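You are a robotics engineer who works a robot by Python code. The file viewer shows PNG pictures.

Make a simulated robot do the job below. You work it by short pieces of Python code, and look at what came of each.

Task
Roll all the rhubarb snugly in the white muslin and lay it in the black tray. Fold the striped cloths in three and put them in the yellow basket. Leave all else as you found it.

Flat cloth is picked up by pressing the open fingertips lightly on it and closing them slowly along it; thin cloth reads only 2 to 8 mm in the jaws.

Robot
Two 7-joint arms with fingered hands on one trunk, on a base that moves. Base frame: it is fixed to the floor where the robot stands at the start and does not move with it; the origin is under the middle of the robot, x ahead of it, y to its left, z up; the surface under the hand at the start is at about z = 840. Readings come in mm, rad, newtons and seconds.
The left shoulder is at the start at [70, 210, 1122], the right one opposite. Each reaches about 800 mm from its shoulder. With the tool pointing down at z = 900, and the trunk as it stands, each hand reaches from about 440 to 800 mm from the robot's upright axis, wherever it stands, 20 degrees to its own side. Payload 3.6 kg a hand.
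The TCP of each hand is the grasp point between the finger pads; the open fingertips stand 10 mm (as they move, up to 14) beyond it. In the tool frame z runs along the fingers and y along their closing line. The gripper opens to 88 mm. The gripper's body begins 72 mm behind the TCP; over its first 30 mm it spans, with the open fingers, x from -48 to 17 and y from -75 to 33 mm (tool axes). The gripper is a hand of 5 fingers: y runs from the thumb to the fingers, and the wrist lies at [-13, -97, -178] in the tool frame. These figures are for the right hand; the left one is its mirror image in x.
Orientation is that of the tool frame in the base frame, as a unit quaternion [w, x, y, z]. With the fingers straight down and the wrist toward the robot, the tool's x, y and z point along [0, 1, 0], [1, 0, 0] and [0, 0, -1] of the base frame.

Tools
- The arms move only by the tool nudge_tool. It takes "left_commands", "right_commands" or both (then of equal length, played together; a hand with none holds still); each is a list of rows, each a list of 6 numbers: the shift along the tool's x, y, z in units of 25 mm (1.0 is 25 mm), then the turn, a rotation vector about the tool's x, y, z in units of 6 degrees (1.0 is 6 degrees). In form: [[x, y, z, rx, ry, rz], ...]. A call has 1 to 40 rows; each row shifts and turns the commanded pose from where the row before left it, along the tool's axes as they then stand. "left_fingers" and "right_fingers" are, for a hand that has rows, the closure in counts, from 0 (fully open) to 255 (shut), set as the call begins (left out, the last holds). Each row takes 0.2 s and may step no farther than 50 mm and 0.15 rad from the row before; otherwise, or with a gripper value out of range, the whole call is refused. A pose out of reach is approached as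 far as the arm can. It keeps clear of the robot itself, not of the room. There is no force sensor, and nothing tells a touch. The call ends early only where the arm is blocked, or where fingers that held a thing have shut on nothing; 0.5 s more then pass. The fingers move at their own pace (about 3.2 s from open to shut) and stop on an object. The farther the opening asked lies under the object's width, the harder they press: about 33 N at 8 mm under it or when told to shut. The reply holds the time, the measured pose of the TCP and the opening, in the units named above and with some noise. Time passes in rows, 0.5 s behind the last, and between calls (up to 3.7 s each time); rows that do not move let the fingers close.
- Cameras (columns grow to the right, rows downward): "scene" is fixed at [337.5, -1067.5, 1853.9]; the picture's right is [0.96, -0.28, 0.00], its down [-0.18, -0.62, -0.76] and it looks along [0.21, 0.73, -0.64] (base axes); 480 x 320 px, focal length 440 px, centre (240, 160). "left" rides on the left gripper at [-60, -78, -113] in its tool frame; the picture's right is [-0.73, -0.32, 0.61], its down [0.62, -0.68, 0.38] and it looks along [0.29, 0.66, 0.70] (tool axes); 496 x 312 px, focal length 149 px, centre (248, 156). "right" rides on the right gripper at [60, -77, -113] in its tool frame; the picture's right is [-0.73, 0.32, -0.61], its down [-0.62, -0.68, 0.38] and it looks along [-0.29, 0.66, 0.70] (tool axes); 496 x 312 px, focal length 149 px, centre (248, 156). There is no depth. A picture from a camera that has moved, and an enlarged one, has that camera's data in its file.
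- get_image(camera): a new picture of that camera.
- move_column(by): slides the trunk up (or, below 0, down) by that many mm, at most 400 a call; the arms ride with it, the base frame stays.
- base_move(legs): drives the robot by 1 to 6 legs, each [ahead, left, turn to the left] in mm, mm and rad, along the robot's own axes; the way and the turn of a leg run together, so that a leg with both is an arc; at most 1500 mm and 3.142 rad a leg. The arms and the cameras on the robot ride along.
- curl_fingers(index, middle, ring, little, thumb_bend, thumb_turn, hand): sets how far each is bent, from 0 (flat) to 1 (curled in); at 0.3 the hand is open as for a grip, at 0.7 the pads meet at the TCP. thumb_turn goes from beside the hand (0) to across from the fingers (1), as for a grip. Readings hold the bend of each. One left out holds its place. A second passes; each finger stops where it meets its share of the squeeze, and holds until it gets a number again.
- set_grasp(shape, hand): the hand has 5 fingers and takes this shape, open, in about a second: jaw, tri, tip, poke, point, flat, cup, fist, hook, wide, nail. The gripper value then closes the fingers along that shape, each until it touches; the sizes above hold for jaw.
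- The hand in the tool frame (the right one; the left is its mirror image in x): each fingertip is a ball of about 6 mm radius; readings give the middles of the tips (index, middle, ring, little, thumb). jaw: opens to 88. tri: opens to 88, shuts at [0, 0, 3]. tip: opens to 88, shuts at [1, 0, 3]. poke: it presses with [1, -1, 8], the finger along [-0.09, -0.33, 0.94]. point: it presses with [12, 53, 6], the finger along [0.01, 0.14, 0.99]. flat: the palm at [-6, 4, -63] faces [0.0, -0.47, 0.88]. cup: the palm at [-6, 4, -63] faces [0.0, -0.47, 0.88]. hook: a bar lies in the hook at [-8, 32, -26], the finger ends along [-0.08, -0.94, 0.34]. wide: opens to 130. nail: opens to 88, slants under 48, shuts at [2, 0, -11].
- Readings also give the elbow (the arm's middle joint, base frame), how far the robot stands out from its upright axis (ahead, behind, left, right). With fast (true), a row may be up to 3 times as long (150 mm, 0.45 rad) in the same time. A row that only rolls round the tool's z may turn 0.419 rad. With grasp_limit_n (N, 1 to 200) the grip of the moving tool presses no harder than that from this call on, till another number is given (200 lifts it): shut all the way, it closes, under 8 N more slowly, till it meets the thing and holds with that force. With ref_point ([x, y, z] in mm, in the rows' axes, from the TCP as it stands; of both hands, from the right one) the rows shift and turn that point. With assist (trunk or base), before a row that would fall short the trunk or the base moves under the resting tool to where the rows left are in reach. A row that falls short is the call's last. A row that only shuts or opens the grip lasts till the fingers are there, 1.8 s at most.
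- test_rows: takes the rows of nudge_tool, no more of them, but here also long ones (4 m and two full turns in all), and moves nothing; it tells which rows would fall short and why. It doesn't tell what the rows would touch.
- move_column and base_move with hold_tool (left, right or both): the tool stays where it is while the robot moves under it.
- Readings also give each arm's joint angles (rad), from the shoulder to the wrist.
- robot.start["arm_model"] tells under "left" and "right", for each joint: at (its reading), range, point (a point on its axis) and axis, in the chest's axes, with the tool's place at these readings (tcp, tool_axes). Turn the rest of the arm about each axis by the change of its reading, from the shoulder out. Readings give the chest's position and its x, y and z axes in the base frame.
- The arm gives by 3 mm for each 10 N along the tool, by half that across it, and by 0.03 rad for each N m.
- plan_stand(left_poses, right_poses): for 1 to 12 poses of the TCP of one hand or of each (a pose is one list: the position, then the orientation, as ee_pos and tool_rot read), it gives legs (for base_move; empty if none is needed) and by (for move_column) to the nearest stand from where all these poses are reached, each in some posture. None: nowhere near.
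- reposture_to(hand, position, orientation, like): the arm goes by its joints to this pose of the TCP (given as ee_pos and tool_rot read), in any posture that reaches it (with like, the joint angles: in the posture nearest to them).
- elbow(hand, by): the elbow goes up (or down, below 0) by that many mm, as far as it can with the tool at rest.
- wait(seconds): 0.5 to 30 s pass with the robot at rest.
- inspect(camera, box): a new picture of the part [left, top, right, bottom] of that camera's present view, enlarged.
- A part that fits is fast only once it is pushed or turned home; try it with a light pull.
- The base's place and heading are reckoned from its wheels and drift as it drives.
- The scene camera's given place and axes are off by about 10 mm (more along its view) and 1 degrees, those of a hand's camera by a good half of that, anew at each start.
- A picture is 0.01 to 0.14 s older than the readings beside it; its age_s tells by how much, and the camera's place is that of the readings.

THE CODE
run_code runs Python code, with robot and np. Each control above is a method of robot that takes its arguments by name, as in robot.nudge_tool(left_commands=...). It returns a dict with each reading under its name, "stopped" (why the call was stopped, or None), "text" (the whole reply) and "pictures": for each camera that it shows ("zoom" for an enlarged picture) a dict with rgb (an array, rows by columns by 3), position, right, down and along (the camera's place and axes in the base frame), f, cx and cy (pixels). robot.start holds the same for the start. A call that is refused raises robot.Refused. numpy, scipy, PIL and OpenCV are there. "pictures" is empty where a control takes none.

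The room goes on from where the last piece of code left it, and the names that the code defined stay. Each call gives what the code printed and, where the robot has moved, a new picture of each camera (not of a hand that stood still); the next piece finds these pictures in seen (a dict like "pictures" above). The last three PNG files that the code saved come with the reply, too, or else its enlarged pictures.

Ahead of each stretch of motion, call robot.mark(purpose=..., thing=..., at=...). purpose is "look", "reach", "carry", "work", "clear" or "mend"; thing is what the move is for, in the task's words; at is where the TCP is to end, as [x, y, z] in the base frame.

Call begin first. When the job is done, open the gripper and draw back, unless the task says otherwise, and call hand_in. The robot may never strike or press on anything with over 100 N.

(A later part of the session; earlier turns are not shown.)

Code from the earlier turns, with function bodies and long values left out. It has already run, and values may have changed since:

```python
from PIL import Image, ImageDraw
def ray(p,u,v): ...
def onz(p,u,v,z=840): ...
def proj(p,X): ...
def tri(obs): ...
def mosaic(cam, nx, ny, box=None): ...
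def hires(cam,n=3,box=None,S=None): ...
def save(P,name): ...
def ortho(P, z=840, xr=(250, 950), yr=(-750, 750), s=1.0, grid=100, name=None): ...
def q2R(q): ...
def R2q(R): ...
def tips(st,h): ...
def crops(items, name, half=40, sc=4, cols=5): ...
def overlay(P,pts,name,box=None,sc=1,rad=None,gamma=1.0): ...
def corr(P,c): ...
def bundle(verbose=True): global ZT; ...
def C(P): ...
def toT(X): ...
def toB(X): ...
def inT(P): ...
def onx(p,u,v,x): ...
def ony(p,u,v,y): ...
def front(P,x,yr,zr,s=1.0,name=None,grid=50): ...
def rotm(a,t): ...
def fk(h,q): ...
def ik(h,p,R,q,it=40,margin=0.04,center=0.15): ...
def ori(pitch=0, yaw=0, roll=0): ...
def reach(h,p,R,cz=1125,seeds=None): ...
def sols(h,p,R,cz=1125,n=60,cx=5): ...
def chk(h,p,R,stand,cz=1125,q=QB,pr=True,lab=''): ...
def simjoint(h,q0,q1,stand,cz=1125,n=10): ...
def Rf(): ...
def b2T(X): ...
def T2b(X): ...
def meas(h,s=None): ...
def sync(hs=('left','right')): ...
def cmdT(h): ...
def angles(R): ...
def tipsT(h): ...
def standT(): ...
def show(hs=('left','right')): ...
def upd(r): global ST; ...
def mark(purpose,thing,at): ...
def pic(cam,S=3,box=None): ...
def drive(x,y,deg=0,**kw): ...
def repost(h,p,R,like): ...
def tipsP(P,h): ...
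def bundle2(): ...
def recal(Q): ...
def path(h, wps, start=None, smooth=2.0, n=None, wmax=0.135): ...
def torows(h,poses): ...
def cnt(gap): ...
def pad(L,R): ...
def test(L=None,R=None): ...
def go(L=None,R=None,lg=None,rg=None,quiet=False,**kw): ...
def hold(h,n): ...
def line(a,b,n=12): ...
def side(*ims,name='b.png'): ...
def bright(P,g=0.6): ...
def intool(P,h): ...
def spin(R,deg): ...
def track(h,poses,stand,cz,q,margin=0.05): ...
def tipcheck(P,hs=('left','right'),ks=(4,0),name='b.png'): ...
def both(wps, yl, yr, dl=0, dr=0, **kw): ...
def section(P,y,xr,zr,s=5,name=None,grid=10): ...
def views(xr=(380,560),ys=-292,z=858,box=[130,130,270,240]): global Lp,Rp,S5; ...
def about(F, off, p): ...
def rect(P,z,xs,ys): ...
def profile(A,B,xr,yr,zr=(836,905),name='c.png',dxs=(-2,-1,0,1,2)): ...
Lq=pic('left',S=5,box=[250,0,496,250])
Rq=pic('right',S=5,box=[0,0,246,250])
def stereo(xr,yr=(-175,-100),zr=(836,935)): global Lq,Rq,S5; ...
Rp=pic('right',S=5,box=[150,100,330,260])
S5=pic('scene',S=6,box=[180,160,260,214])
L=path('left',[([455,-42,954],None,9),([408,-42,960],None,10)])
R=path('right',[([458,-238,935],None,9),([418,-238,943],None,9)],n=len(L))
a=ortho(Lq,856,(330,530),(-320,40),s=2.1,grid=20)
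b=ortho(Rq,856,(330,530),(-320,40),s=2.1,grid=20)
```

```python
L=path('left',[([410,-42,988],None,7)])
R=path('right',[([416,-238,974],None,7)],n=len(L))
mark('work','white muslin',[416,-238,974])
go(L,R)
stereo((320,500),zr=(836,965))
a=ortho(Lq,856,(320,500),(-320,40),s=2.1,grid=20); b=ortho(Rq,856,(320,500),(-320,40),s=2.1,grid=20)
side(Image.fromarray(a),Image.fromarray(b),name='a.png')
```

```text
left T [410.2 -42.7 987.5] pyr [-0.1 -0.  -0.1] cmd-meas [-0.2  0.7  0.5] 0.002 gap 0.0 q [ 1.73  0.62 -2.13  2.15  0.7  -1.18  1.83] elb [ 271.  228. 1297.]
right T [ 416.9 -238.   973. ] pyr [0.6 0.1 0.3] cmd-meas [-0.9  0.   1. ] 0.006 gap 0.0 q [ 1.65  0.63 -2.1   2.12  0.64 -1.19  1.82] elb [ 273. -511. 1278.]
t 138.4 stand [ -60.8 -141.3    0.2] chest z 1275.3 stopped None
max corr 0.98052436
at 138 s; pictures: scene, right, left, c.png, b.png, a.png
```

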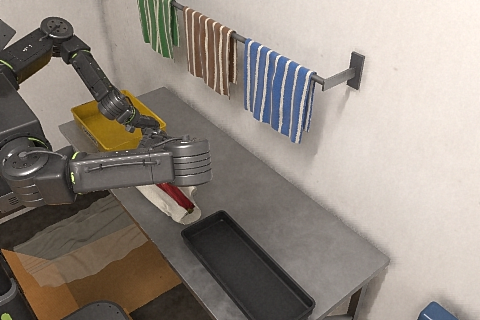

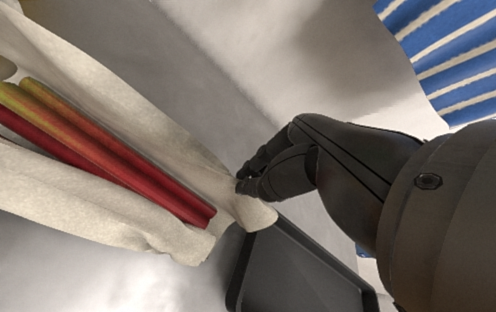

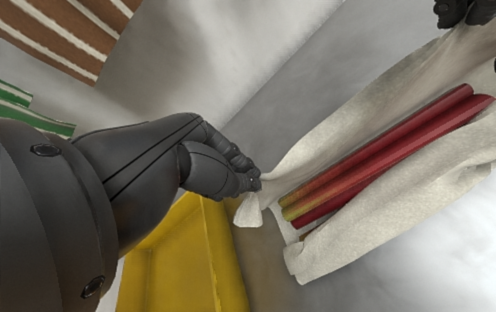

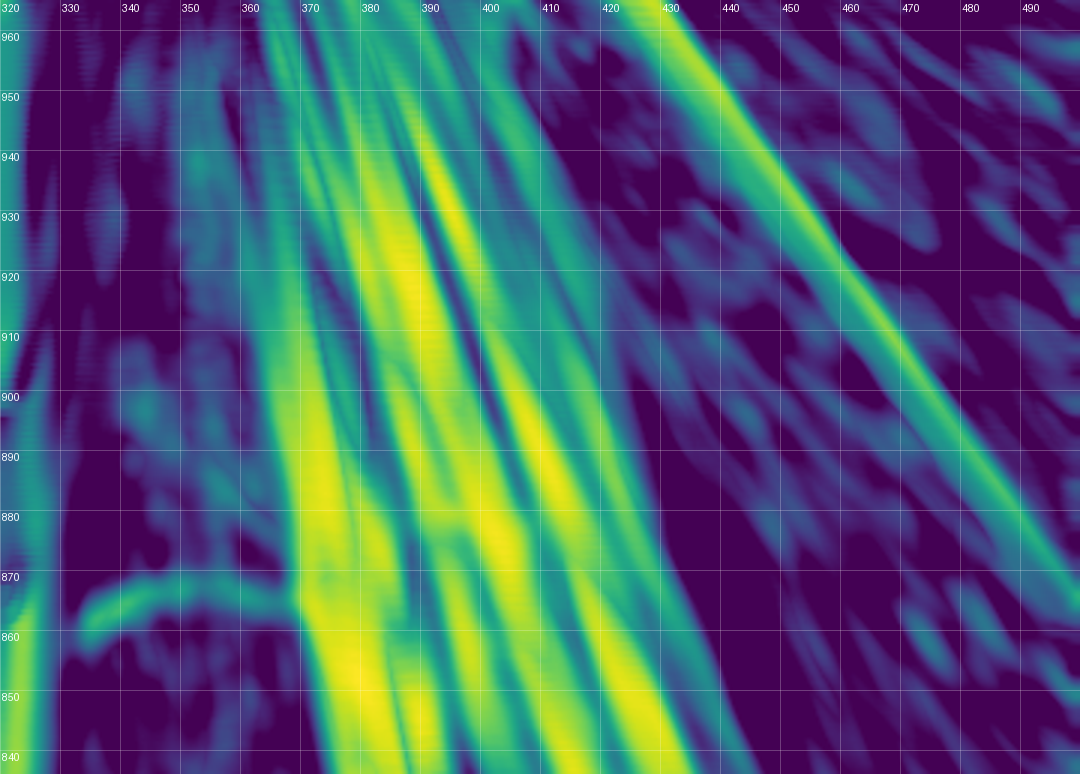

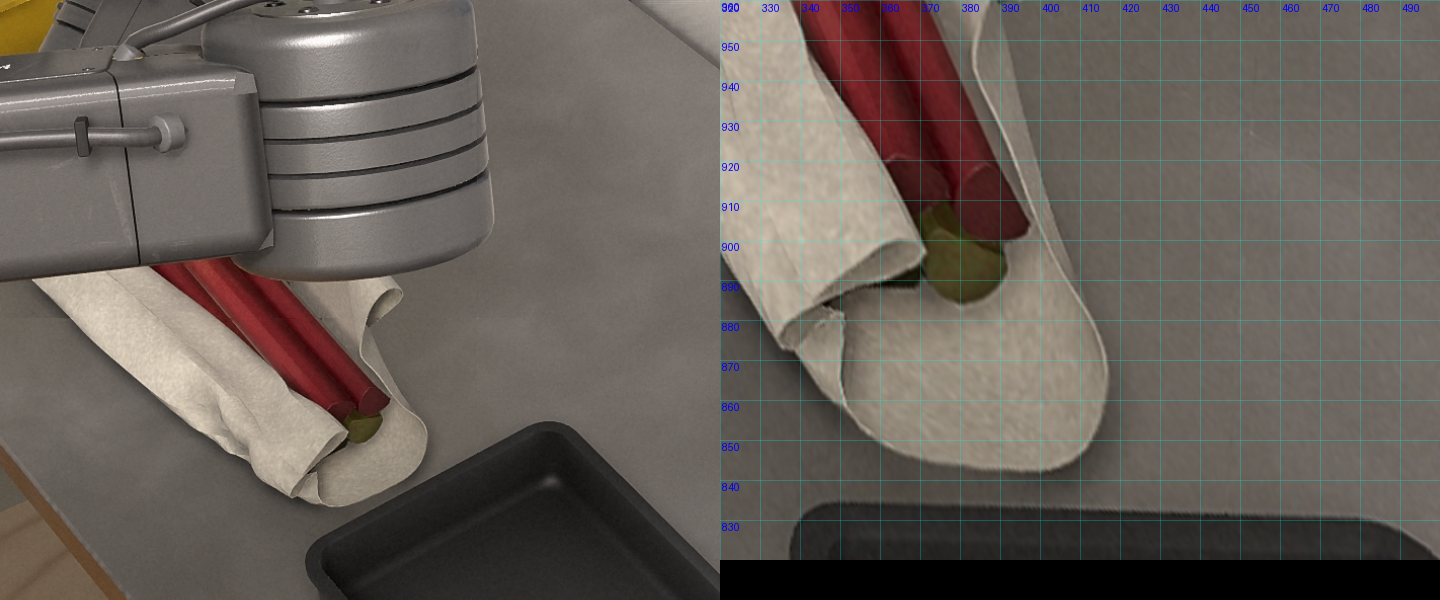

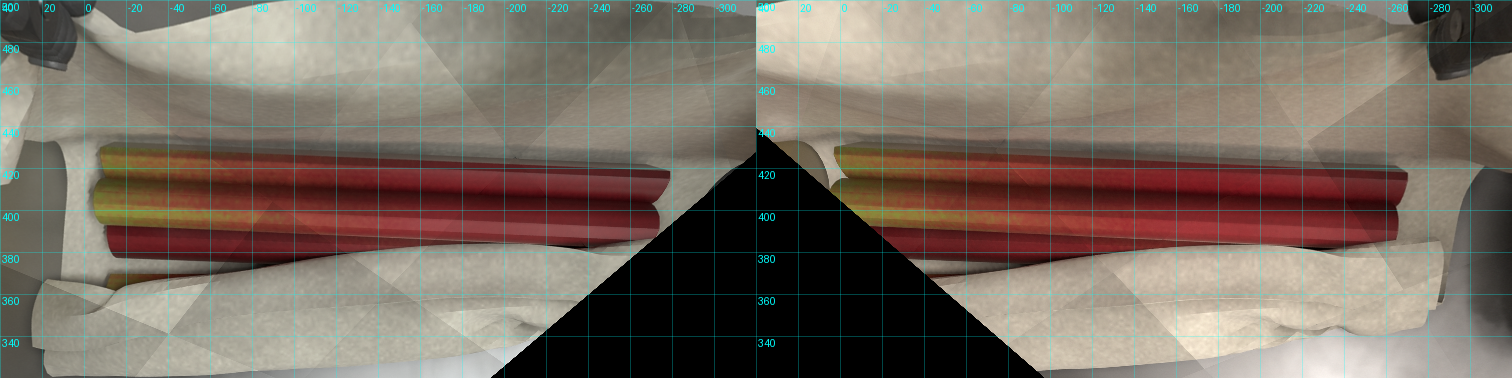

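```python
L=path('left',[([470,-42,975],None,20),([545,-42,925],None,22),([590,-42,875],None,18),([615,-42,860],None,10),([640,-42,858],None,10)])
R=path('right',[([470,-238,962],None,20),([538,-238,917],None,22),([578,-239,873],None,18),([603,-240,860],None,10),([628,-240,858],None,10)],n=len(L))
test(L,R)
mark('mend','white muslin',[628,-240,858])
go(L,R)
S5=pic('scene',S=6,box=[130,130,280,240]); side(Image.fromarray(S5['rgb']),section(S5,-285,(370,530),(820,930),s=4),name='b.png')
Lp=pic('left'); Rp=pic('right')
a=ortho(Lp,850,(420,680),(-320,40),s=2.1,grid=20); b=ortho(Rp,850,(420,680),(-320,40),s=2.1,grid=20)
side(Image.fromarray(a),Image.fromarray(b),name='a.png')
```

```text
TEST 19 rows: every row is in reach
left fingertips at the last pose, as now bent (base frame): [[616.0, 189.0, 855.0], [608.0, 200.0, 855.0], [601.0, 213.0, 859.0], [597.0, 226.0, 869.0], [604.0, 190.0, 855.0]]
right fingertips at the last pose, as now bent (base frame): [[671.0, 10.0, 855.0], [674.0, -5.0, 854.0], [678.0, -18.0, 857.0], [684.0, -29.0, 869.0], [663.0, 0.0, 855.0]]
left T [640.3 -42.4 858.6] pyr [ 0.2 -0.  -0. ] cmd-meas [-0.3  0.4 -0.6] 0.003 gap 0.0 q [ 1.29  0.09 -2.04  0.6   1.22 -0.55  0.94] elb [ 300.   71. 1171.]
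right T [ 628.9 -239.5  857.9] pyr [ 0.6  0.1 -0. ] cmd-meas [-0.9 -0.5  0.1] 0.002 gap 0.0 q [ 1.31  0.16 -2.05  0.76  1.08 -0.58  1.11] elb [ 302. -374. 1178.]
t 143.6 stand [ -60.8 -141.3    0.2] chest z 1273.3 stopped None
at 144 s; pictures: scene, right, left, b.png, a.png
```

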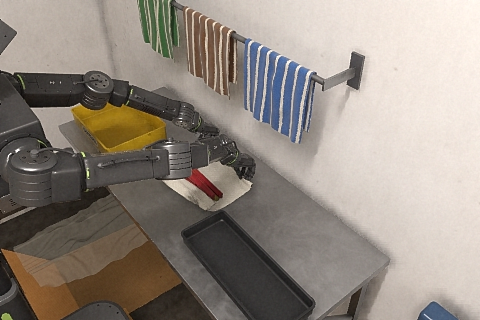

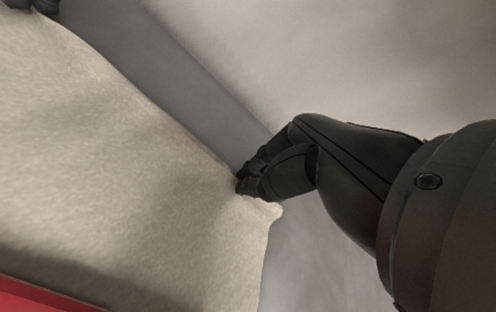

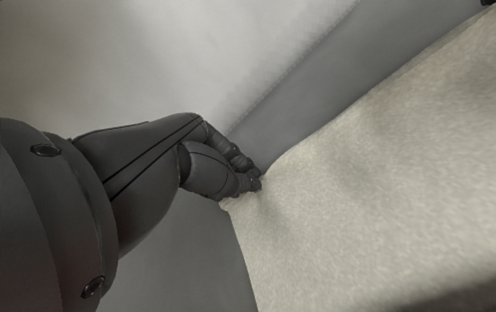

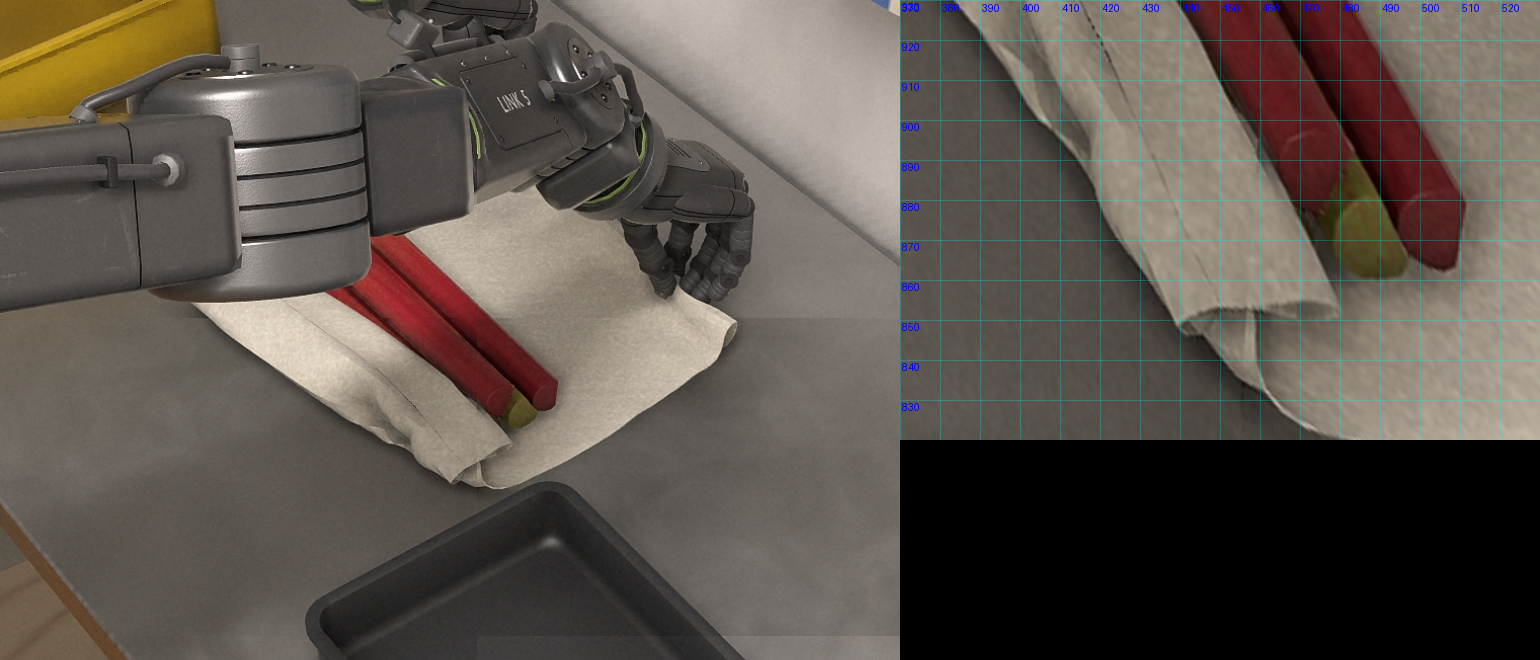

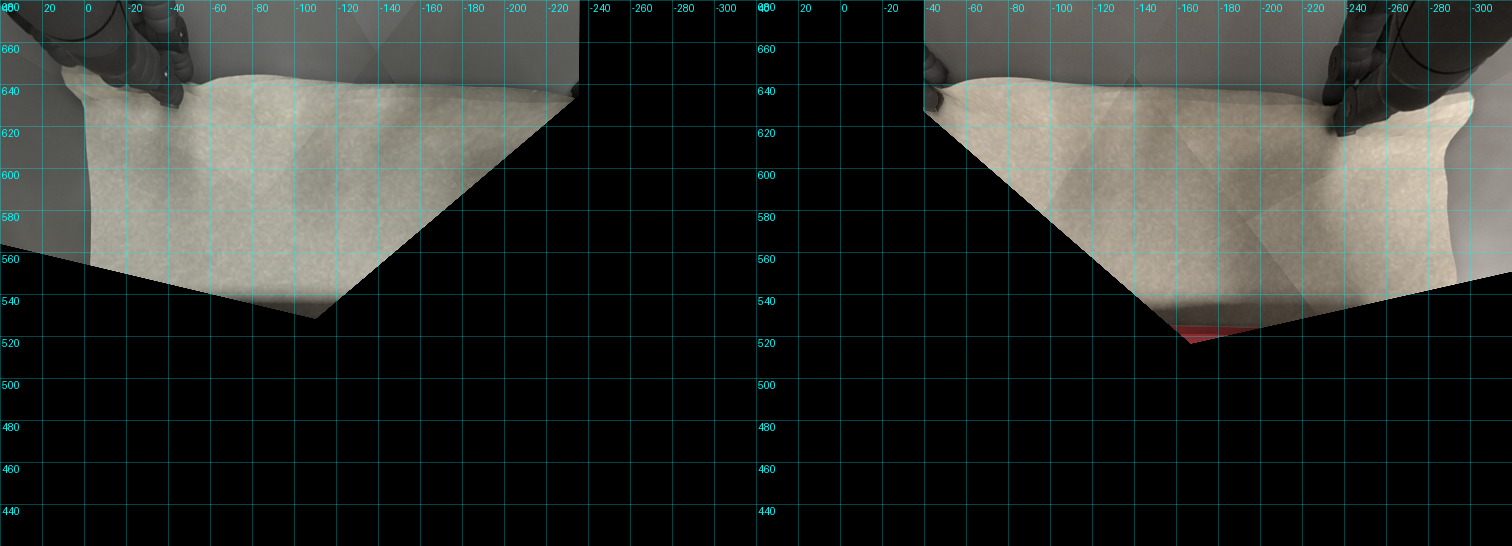

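```python
pl,_=cmdT('left'); pr,_=cmdT('right')
mark('mend','white muslin',[455,-238,915])
L=path('left',[('hold',2),(pl+[-2,0,30],None,14),([560,-42,915],None,35),([450,-42,915],ori(0,0),35)])
R=path('right',[('hold',2),(pr+[-2,0,30],None,14),([555,-238,915],None,35),([450,-238,915],ori(0,0),35)],n=len(L))
go(L,R,lg=32,rg=32)
stereo((380,560),zr=(836,900))
a=ortho(Lq,860,(380,560),(-320,40),s=2.1,grid=20); b=ortho(Rq,860,(380,560),(-320,40),s=2.1,grid=20)
side(Image.fromarray(a),Image.fromarray(b),name='a.png')
side(bright(Lq,1).resize((798,936)),bright(Rq,1).resize((798,936)),name='b.png')
```

```text
left T [449.8 -42.1 915. ] pyr [ 0.2 -0.  -0. ] cmd-meas [ 0.2  0.1 -0. ] 0.003 gap 32.7 q [ 1.52  0.56 -2.12  1.89  0.57 -1.06  1.79] elb [ 280.  211. 1243.]
right T [ 450.7 -237.7  914.4] pyr [ 0.3 -0.   0.2] cmd-meas [-0.7 -0.3  0.6] 0.006 gap 31.5 q [ 1.48  0.58 -2.06  1.89  0.56 -1.09  1.76] elb [ 279. -497. 1232.]
t 148.3 stand [ -60.8 -141.3    0.2] chest z 1274.0 stopped None
max corr 0.9824442
at 148 s; pictures: scene, right, left, c.png, a.png, b.png
```

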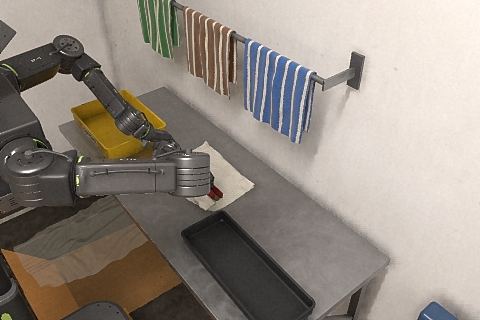

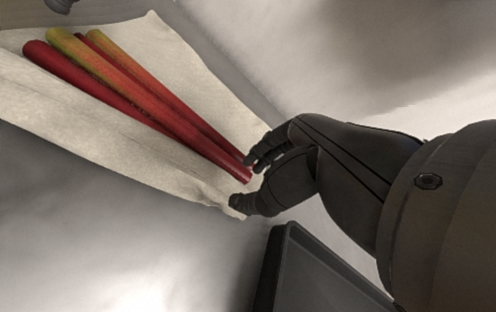

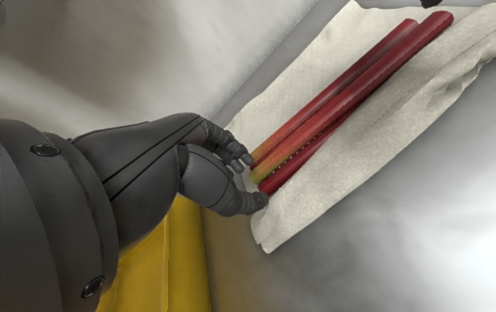

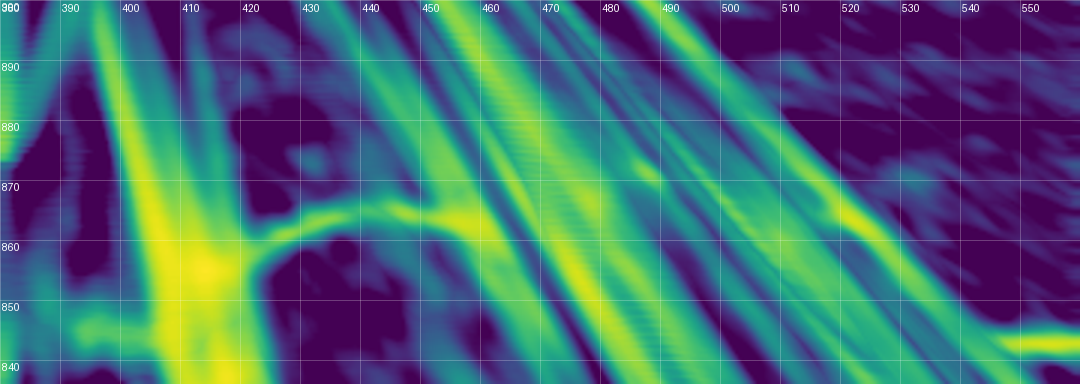

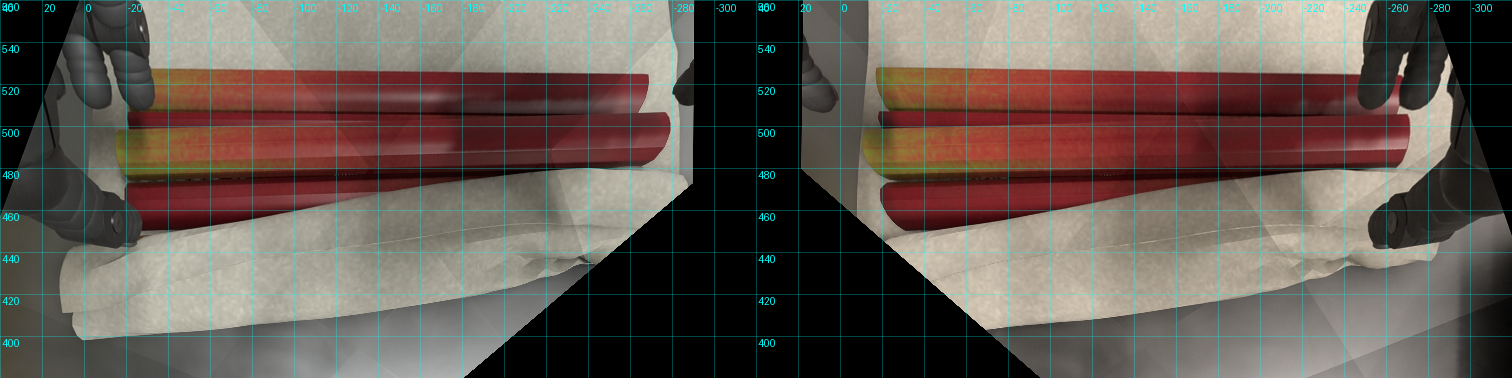

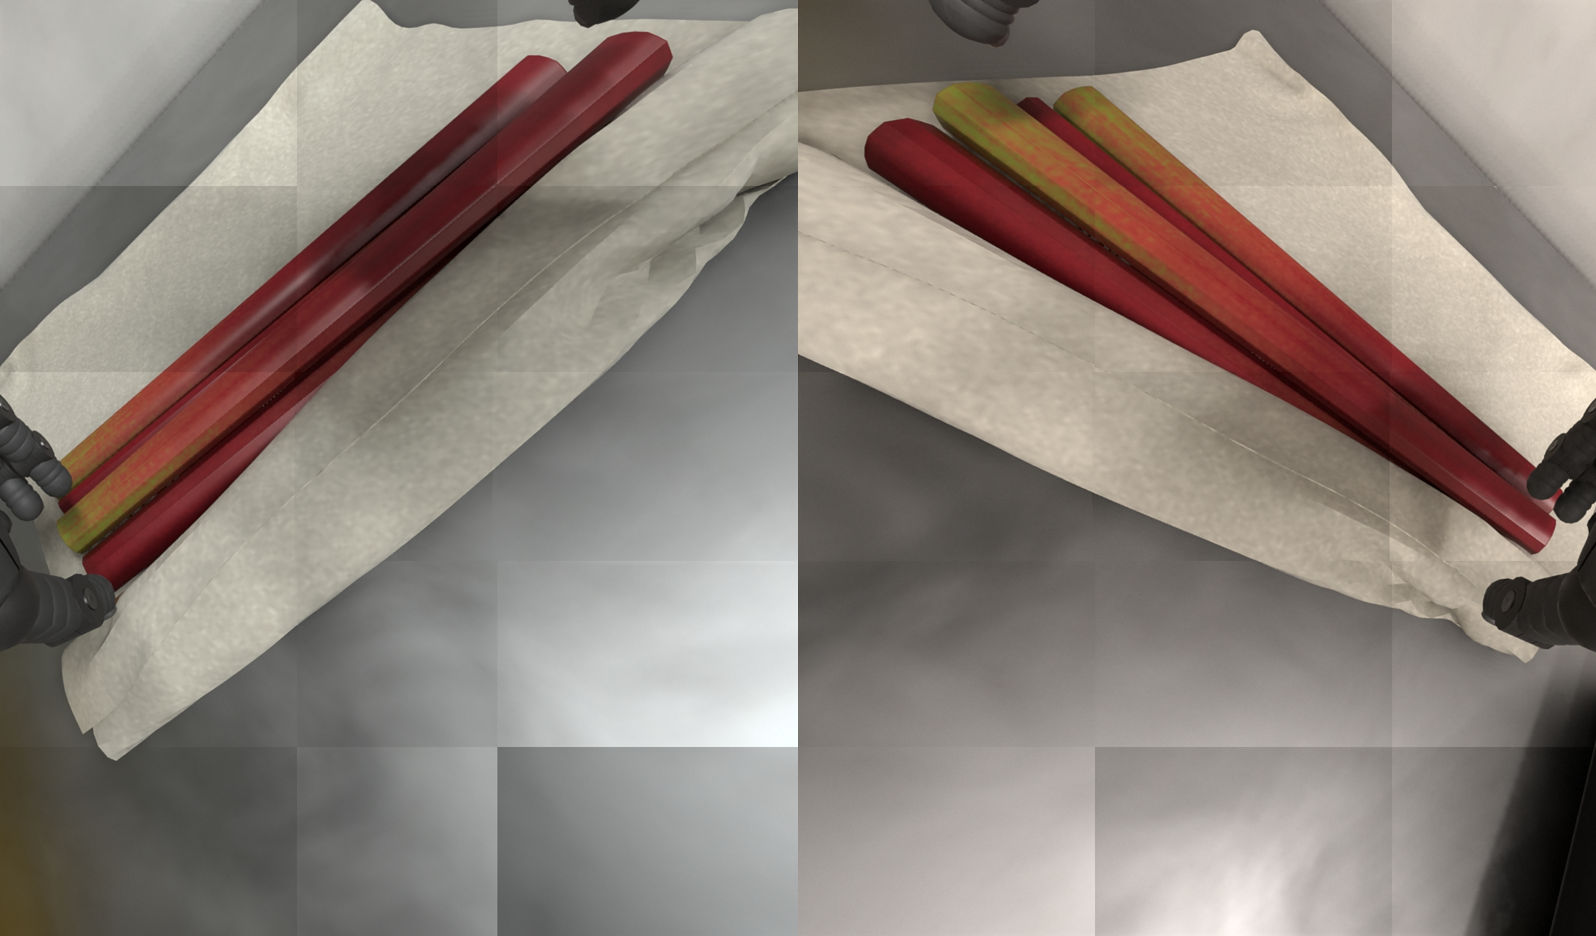

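```python
mark('mend','rhubarb',[551,-222,850])
L=path('left',[([545,-48,905],ori(-5,0),30),([555,-48,880],None,16),([554,-48,850.3],None,10)],smooth=1.5)
R=path('right',[([543,-222,905],ori(-5,0),30),([553,-222,880],None,16),([552,-222,850.3],None,10)],smooth=1.5,n=len(L))
go(L,R,lg=20,rg=20)
print(tipsT('left').round(1),tipsT('right').round(1))
L=path('left',[([554,-48,849.8],ori(-2.5,0),1,0.008)],smooth=0.5,n=7); R=path('right',[([552,-222,849.8],ori(-2.5,0),1,0.008)],smooth=0.5,n=7)
go(L,R,lg=58,rg=58)
print(tipsT('left').round(1),tipsT('right').round(1))
S5=pic('scene',S=6,box=[130,130,280,240]); side(Image.fromarray(S5['rgb']),section(S5,-266,(390,550),(820,930),s=4),name='b.png')
Lp=pic('left'); Rp=pic('right')
a=ortho(Lp,855,(420,680),(-320,40),s=2.1,grid=20); b=ortho(Rp,855,(420,680),(-320,40),s=2.1,grid=20)
side(Image.fromarray(a),Image.fromarray(b),name='a.png')
```

```text
left T [554.7 -48.7 851.6] pyr [-4.8  0.  -0.1] cmd-meas [-0.7  0.7 -1.3] 0.004 gap 18.4 q [ 1.38  0.3  -2.09  1.18  0.92 -0.73  1.39] elb [ 300.  137. 1199.]
right T [ 552.8 -221.2  850.6] pyr [-4.8 -0.   0.1] cmd-meas [-0.8 -0.8 -0.3] 0.004 gap 19.1 q [ 1.35  0.29 -2.05  1.18  0.89 -0.76  1.39] elb [ 301. -414. 1193.]
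t 150.8 stand [ -60.8 -141.3    0.2] chest z 1274.3 stopped None
[[570.2 -54.6 847.9]
 [568.8 -40.  847.4]
 [570.5 -25.5 850.7]
 [573.1 -12.2 859.7]
 [537.7 -47.8 850.2]] [[ 568.9 -216.5  846.6]
 [ 568.1 -230.8  845.9]
 [ 569.5 -244.3  848.4]
 [ 571.6 -257.2  859.4]
 [ 535.1 -221.7  849.6]]
left T [554.2 -48.7 851.6] pyr [-2.3 -0.1  0.1] cmd-meas [-0.2  0.7 -1.8] 0.004 gap 58.7 q [ 1.37  0.32 -2.09  1.22  0.81 -0.74  1.47] elb [ 299.  141. 1197.]
right T [ 552.9 -221.1  850.9] pyr [-2.1  0.1  0.1] cmd-meas [-0.9 -0.9 -1.1] 0.007 gap 57.3 q [ 1.35  0.3  -2.05  1.22  0.79 -0.76  1.47] elb [ 299. -419. 1191.]
t 152.9 stand [ -60.8 -141.3    0.2] chest z 1274.3 stopped None
[[589.2 -54.2 846.9]
 [588.2 -39.2 847.7]
 [589.7 -25.4 850.3]
 [589.7 -13.8 860.9]
 [518.5 -48.8 849.3]] [[ 586.8 -216.6  846.8]
 [ 587.9 -230.2  846.7]
 [ 588.4 -243.7  850.2]
 [ 589.7 -257.   859.4]
 [ 517.1 -221.4  849.9]]
at 153 s; pictures: scene, right, left, b.png, a.png
```

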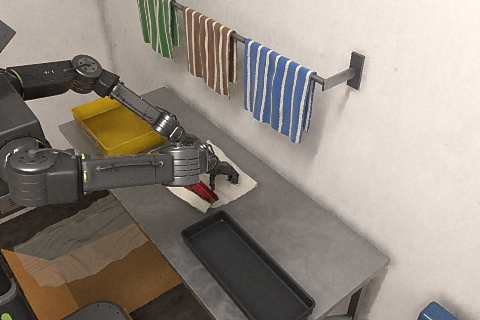

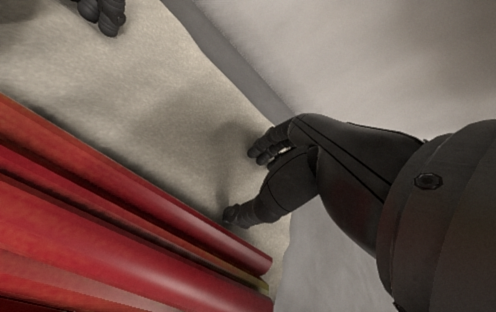

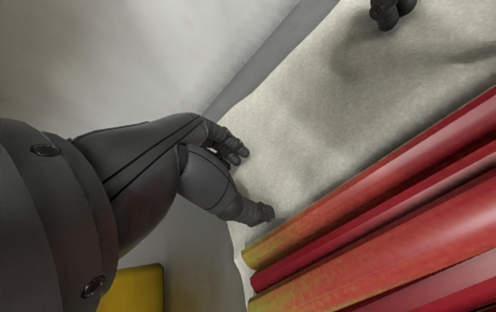

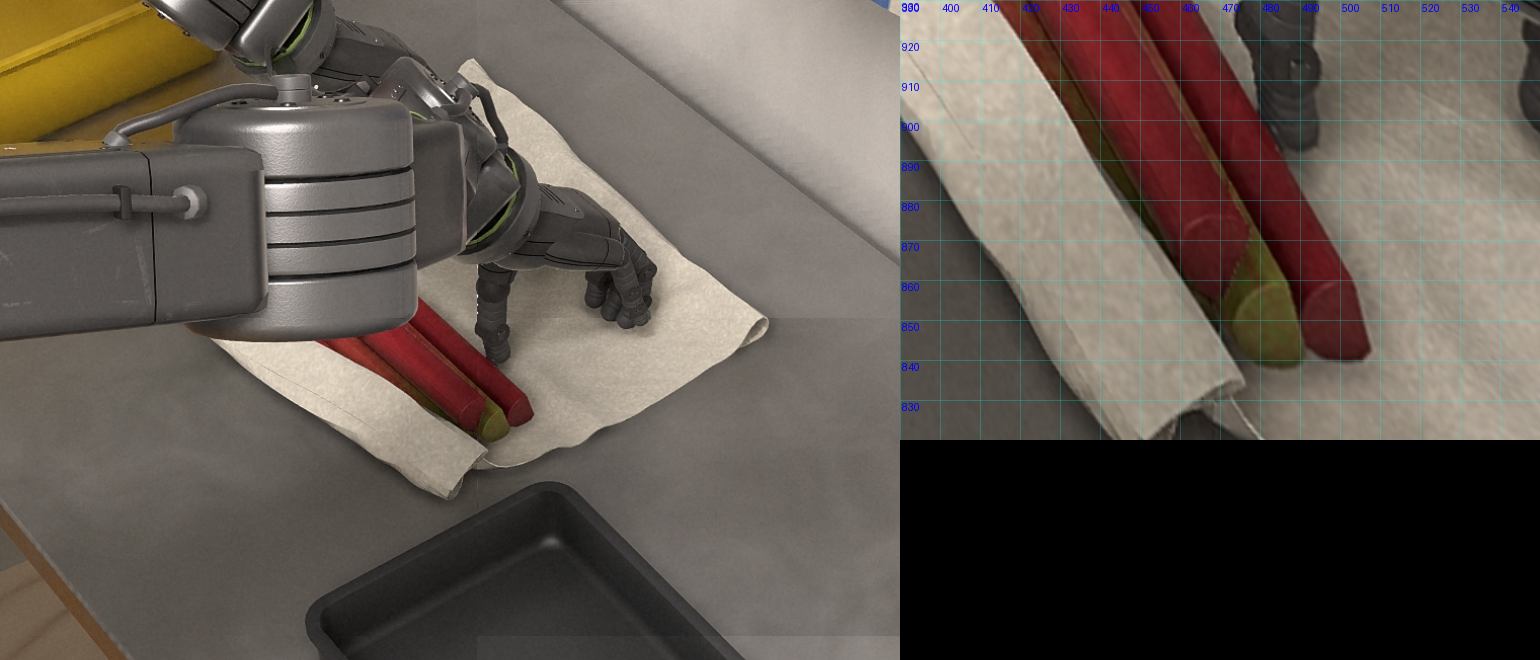

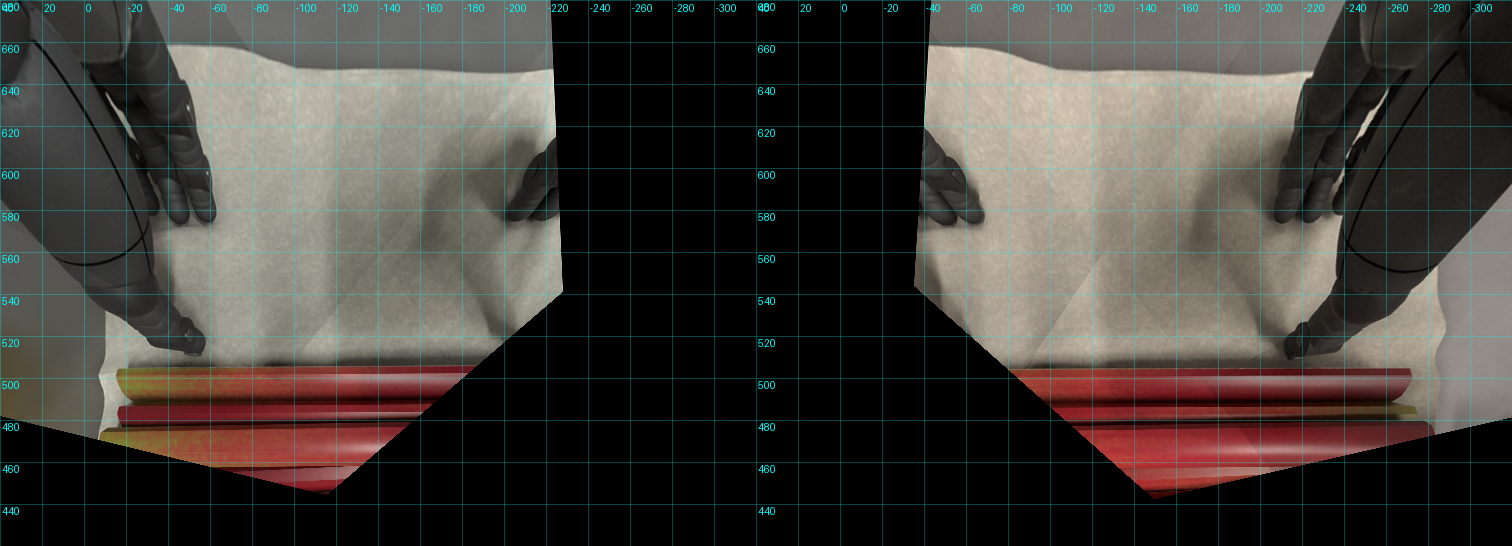

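```python
mark('reach','white muslin',[440,-228,900])
L=path('left',[([557,-48,880],None,12),([540,-46,908],ori(0,0),22),([425,-42,905],None,30)],smooth=1.5)
R=path('right',[([555,-222,880],None,12),([540,-224,908],ori(0,0),22),([440,-228,905],None,30)],smooth=1.5,n=len(L))
go(L[:2],R[:2],quiet=True)
go(L[2:],R[2:],lg=32,rg=32)
stereo((360,540),zr=(836,900))
a=ortho(Lq,860,(360,540),(-320,40),s=2.1,grid=20); b=ortho(Rq,860,(360,540),(-320,40),s=2.1,grid=20)
side(Image.fromarray(a),Image.fromarray(b),name='a.png')
side(bright(Lq,1).resize((798,936)),bright(Rq,1).resize((798,936)),name='b.png')
```

```text
left T [425.1 -42.1 905.3] pyr [ 0.3 -0.  -0.2] cmd-meas [-0.1  0.1 -0.3] 0.006 gap 31.1 q [ 1.48  0.58 -2.12  1.96  0.5  -1.12  1.84] elb [ 275.  218. 1231.]
right T [ 440.7 -227.6  904.1] pyr [0.2 0.1 0.1] cmd-meas [-0.7 -0.4  0.9] 0.004 gap 33.4 q [ 1.44  0.55 -2.06  1.89  0.53 -1.12  1.79] elb [ 281. -489. 1223.]
t 156.1 stand [ -60.8 -141.3    0.2] chest z 1274.4 stopped None
max corr 0.96787727
at 156 s; pictures: scene, right, left, c.png, a.png, b.png
```

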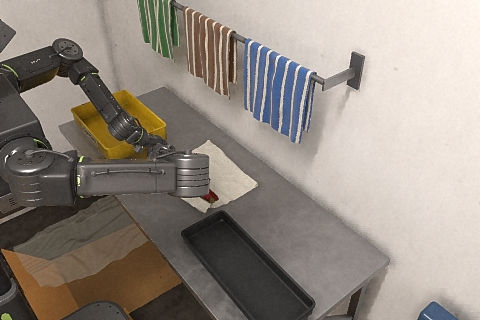

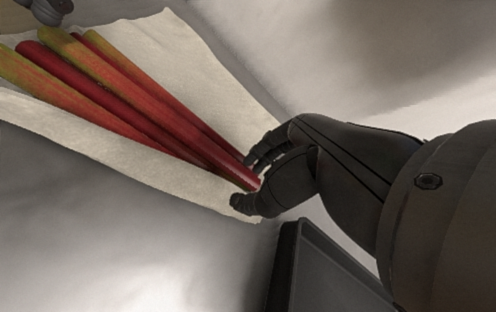

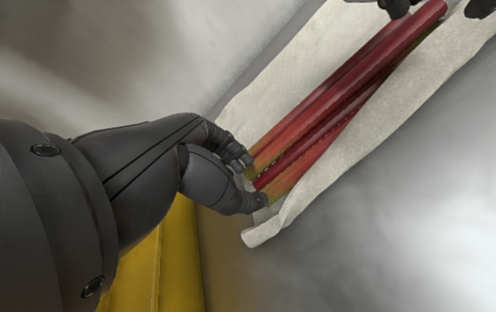

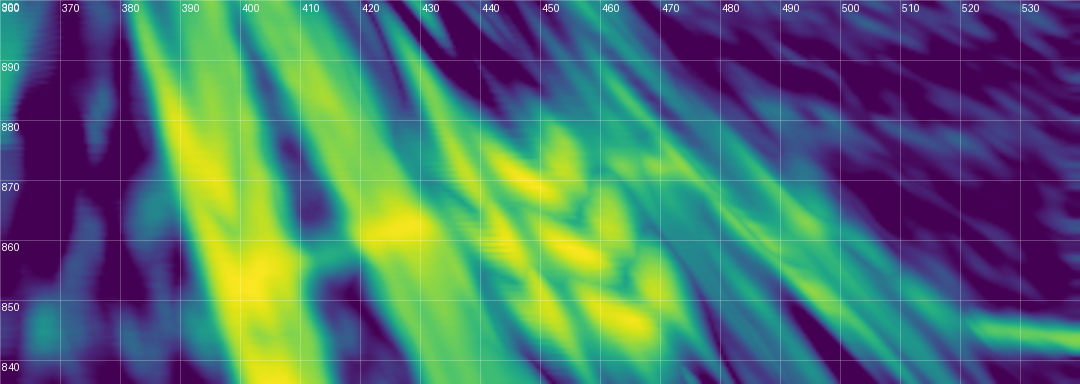

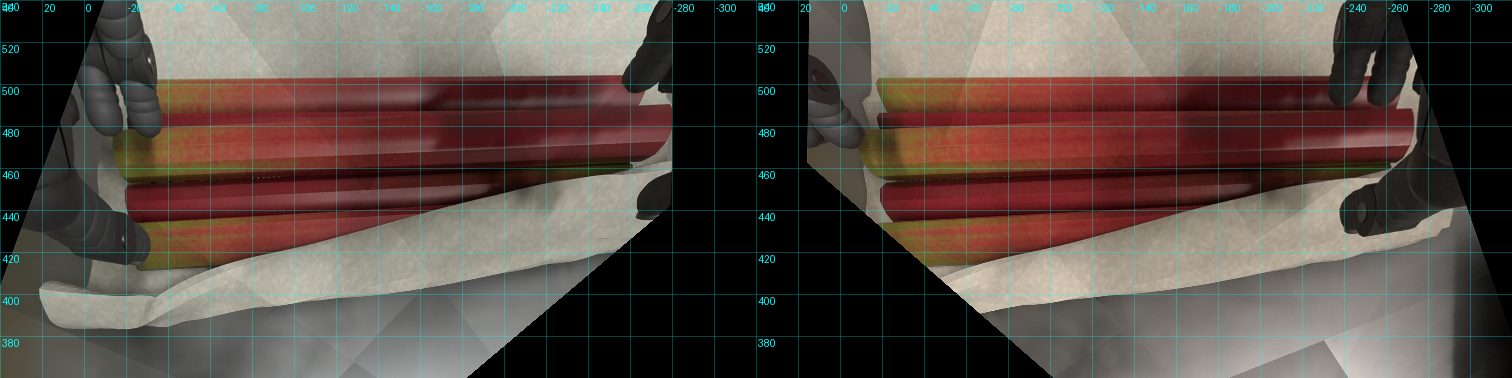

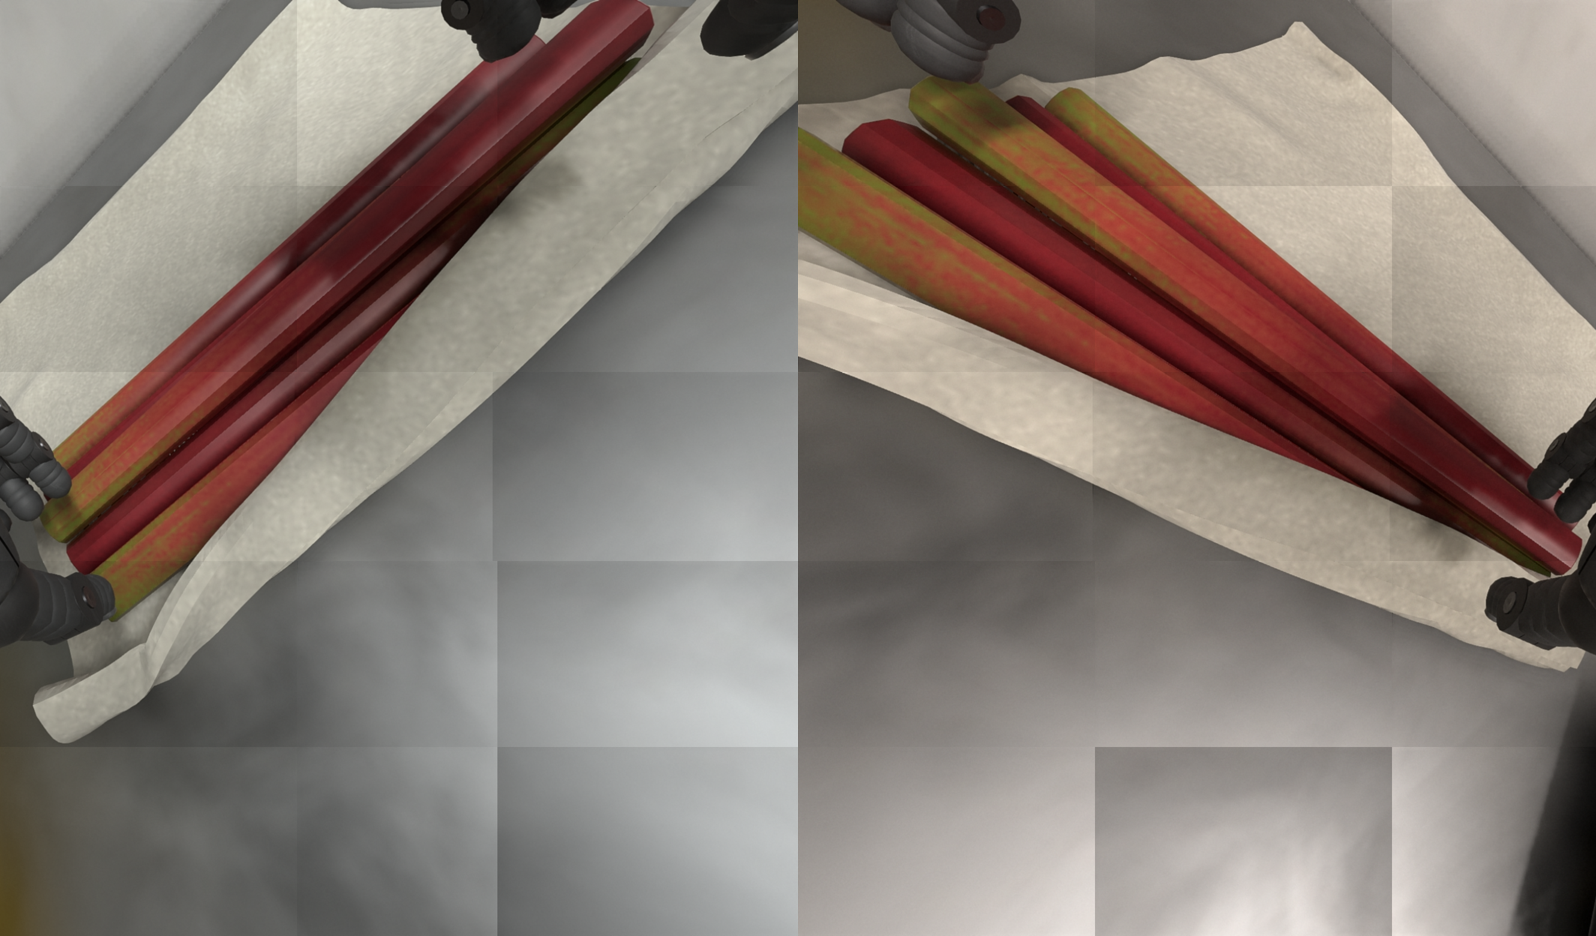

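```python
profile(Lq,Rq,(380,500),(-235,-195),(836,895),name='t1.png',dxs=(-1,0,1))
profile(Lq,Rq,(360,480),(-95,-65),(836,895),name='t2.png',dxs=(-1,0,1))
side(Image.open('t1.png'),Image.open('t2.png'),name='a.png')
Lz=pic('left',S=6,box=[225,170,345,265]); Rz=pic('right',S=6,box=[170,160,290,235])
side(bright(Lz,1),bright(Rz,1),name='b.png')
S5=pic('scene',S=6,box=[170,175,250,228]); Image.fromarray(S5['rgb']).resize((960,636),Image.BICUBIC).save('c.png')
```

```text
max corr 0.9656141
max corr 0.9797827
at 156 s; pictures: a.png, b.png, c.png
```

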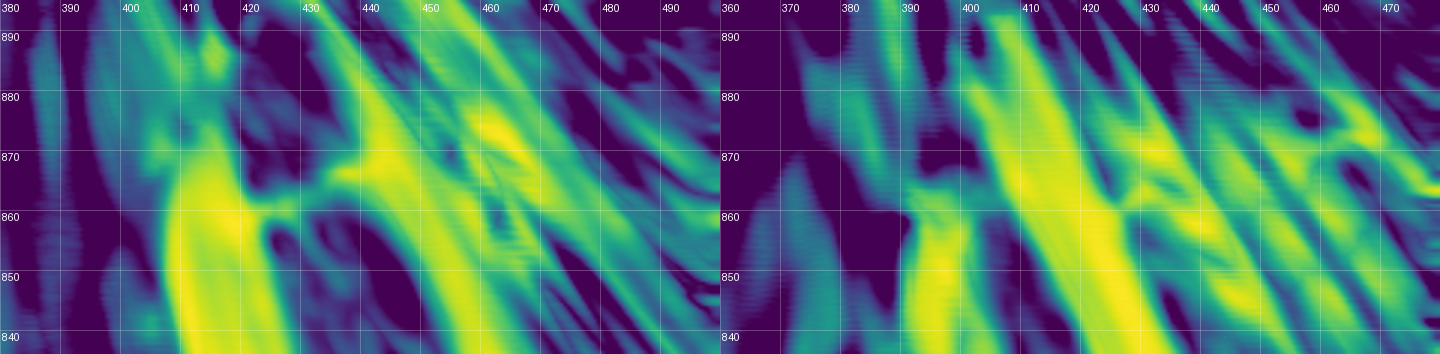

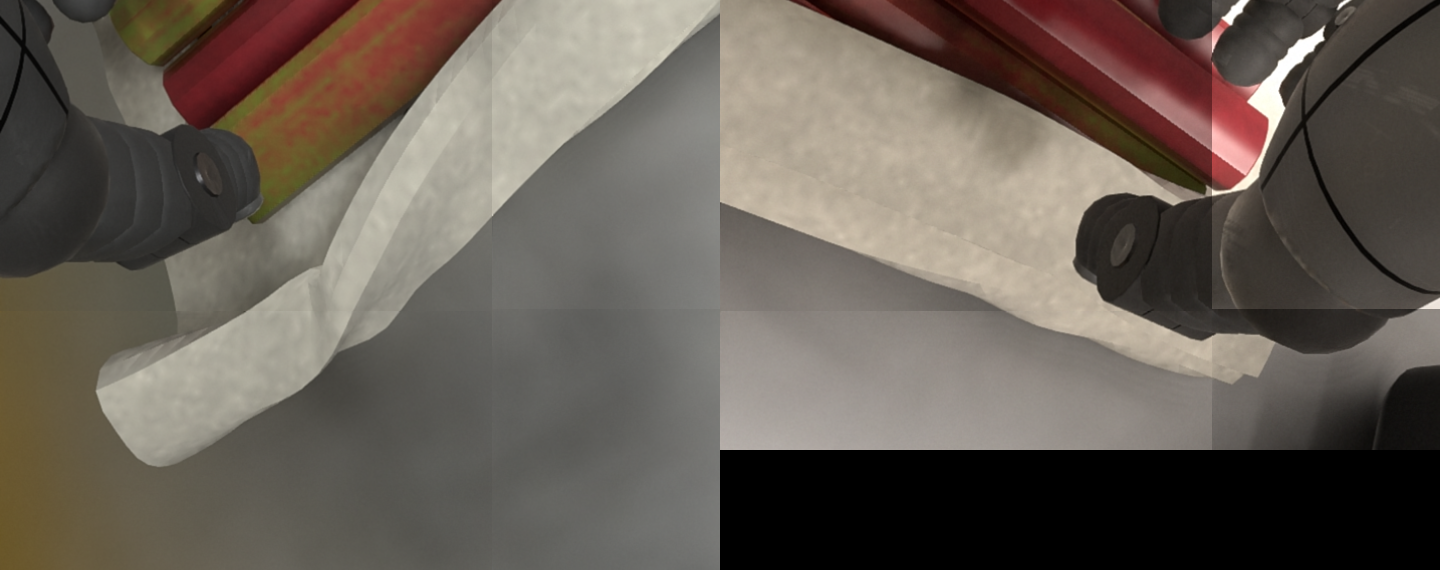

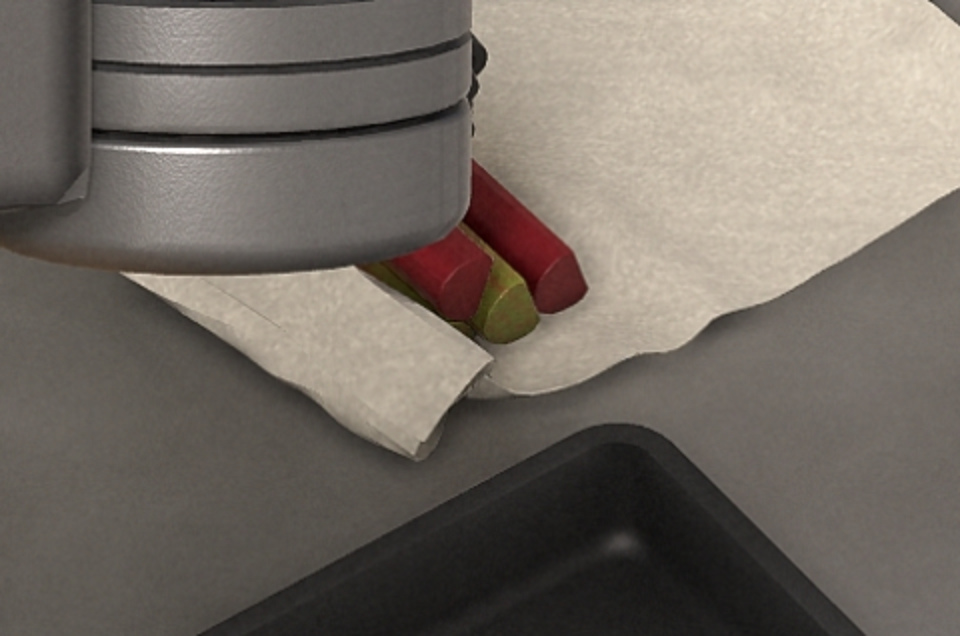

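```python
mark('reach','white muslin',[437,-217,869])
L=path('left',[([392,-38,885],ori(0,0),14),([391,-38,856],None,9)],smooth=1.5)
R=path('right',[([436,-217,890],ori(10,0),8),([437,-217,869.3],None,6)],smooth=1.5,n=len(L))
test(L,R)
go(L,R,lg=22,rg=22)
print(tipsT('left').round(1),tipsT('right').round(1))
Lz=pic('left',S=6,box=[215,140,335,250]); Rz=pic('right',S=6,box=[165,140,285,250])
side(bright(Lz,0.8),bright(Rz,0.8),name='b.png')
```

```text
TEST 8 rows: every row is in reach
left fingertips at the last pose, as now bent (base frame): [[399.0, 110.0, 852.0], [394.0, 123.0, 853.0], [390.0, 136.0, 856.0], [386.0, 148.0, 866.0], [356.0, 98.0, 853.0]]
right fingertips at the last pose, as now bent (base frame): [[503.0, -31.0, 869.0], [508.0, -44.0, 869.0], [513.0, -57.0, 872.0], [518.0, -68.0, 882.0], [465.0, -51.0, 862.0]]
left T [391.1 -37.9 856. ] pyr [ 0.3 -0.  -0.2] cmd-meas [-0.1 -0.1 -0. ] 0.006 gap 21.2 q [ 1.36  0.57 -2.18  1.96  0.34 -1.14  1.95] elb [ 270.  214. 1199.]
right T [ 437.4 -216.3  867.9] pyr [10.2  0.1  0.2] cmd-meas [-0.4 -0.7  1.4] 0.004 gap 21.9 q [ 1.31  0.49 -2.1   1.85  0.2  -1.21  1.98] elb [ 278. -473. 1183.]
t 158.2 stand [ -60.8 -141.3    0.2] chest z 1273.8 stopped None
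[[407.9 -42.9 852.1]
 [407.5 -28.5 852.6]
 [407.9 -15.3 855.6]
 [411.3  -1.4 866.2]
 [374.2 -37.9 853.1]] [[ 454.8 -210.8  868.1]
 [ 454.8 -225.7  867.9]
 [ 455.4 -239.8  871. ]
 [ 454.2 -251.   881.1]
 [ 421.  -216.8  860.8]]
at 158 s; pictures: scene, right, left, b.png
```

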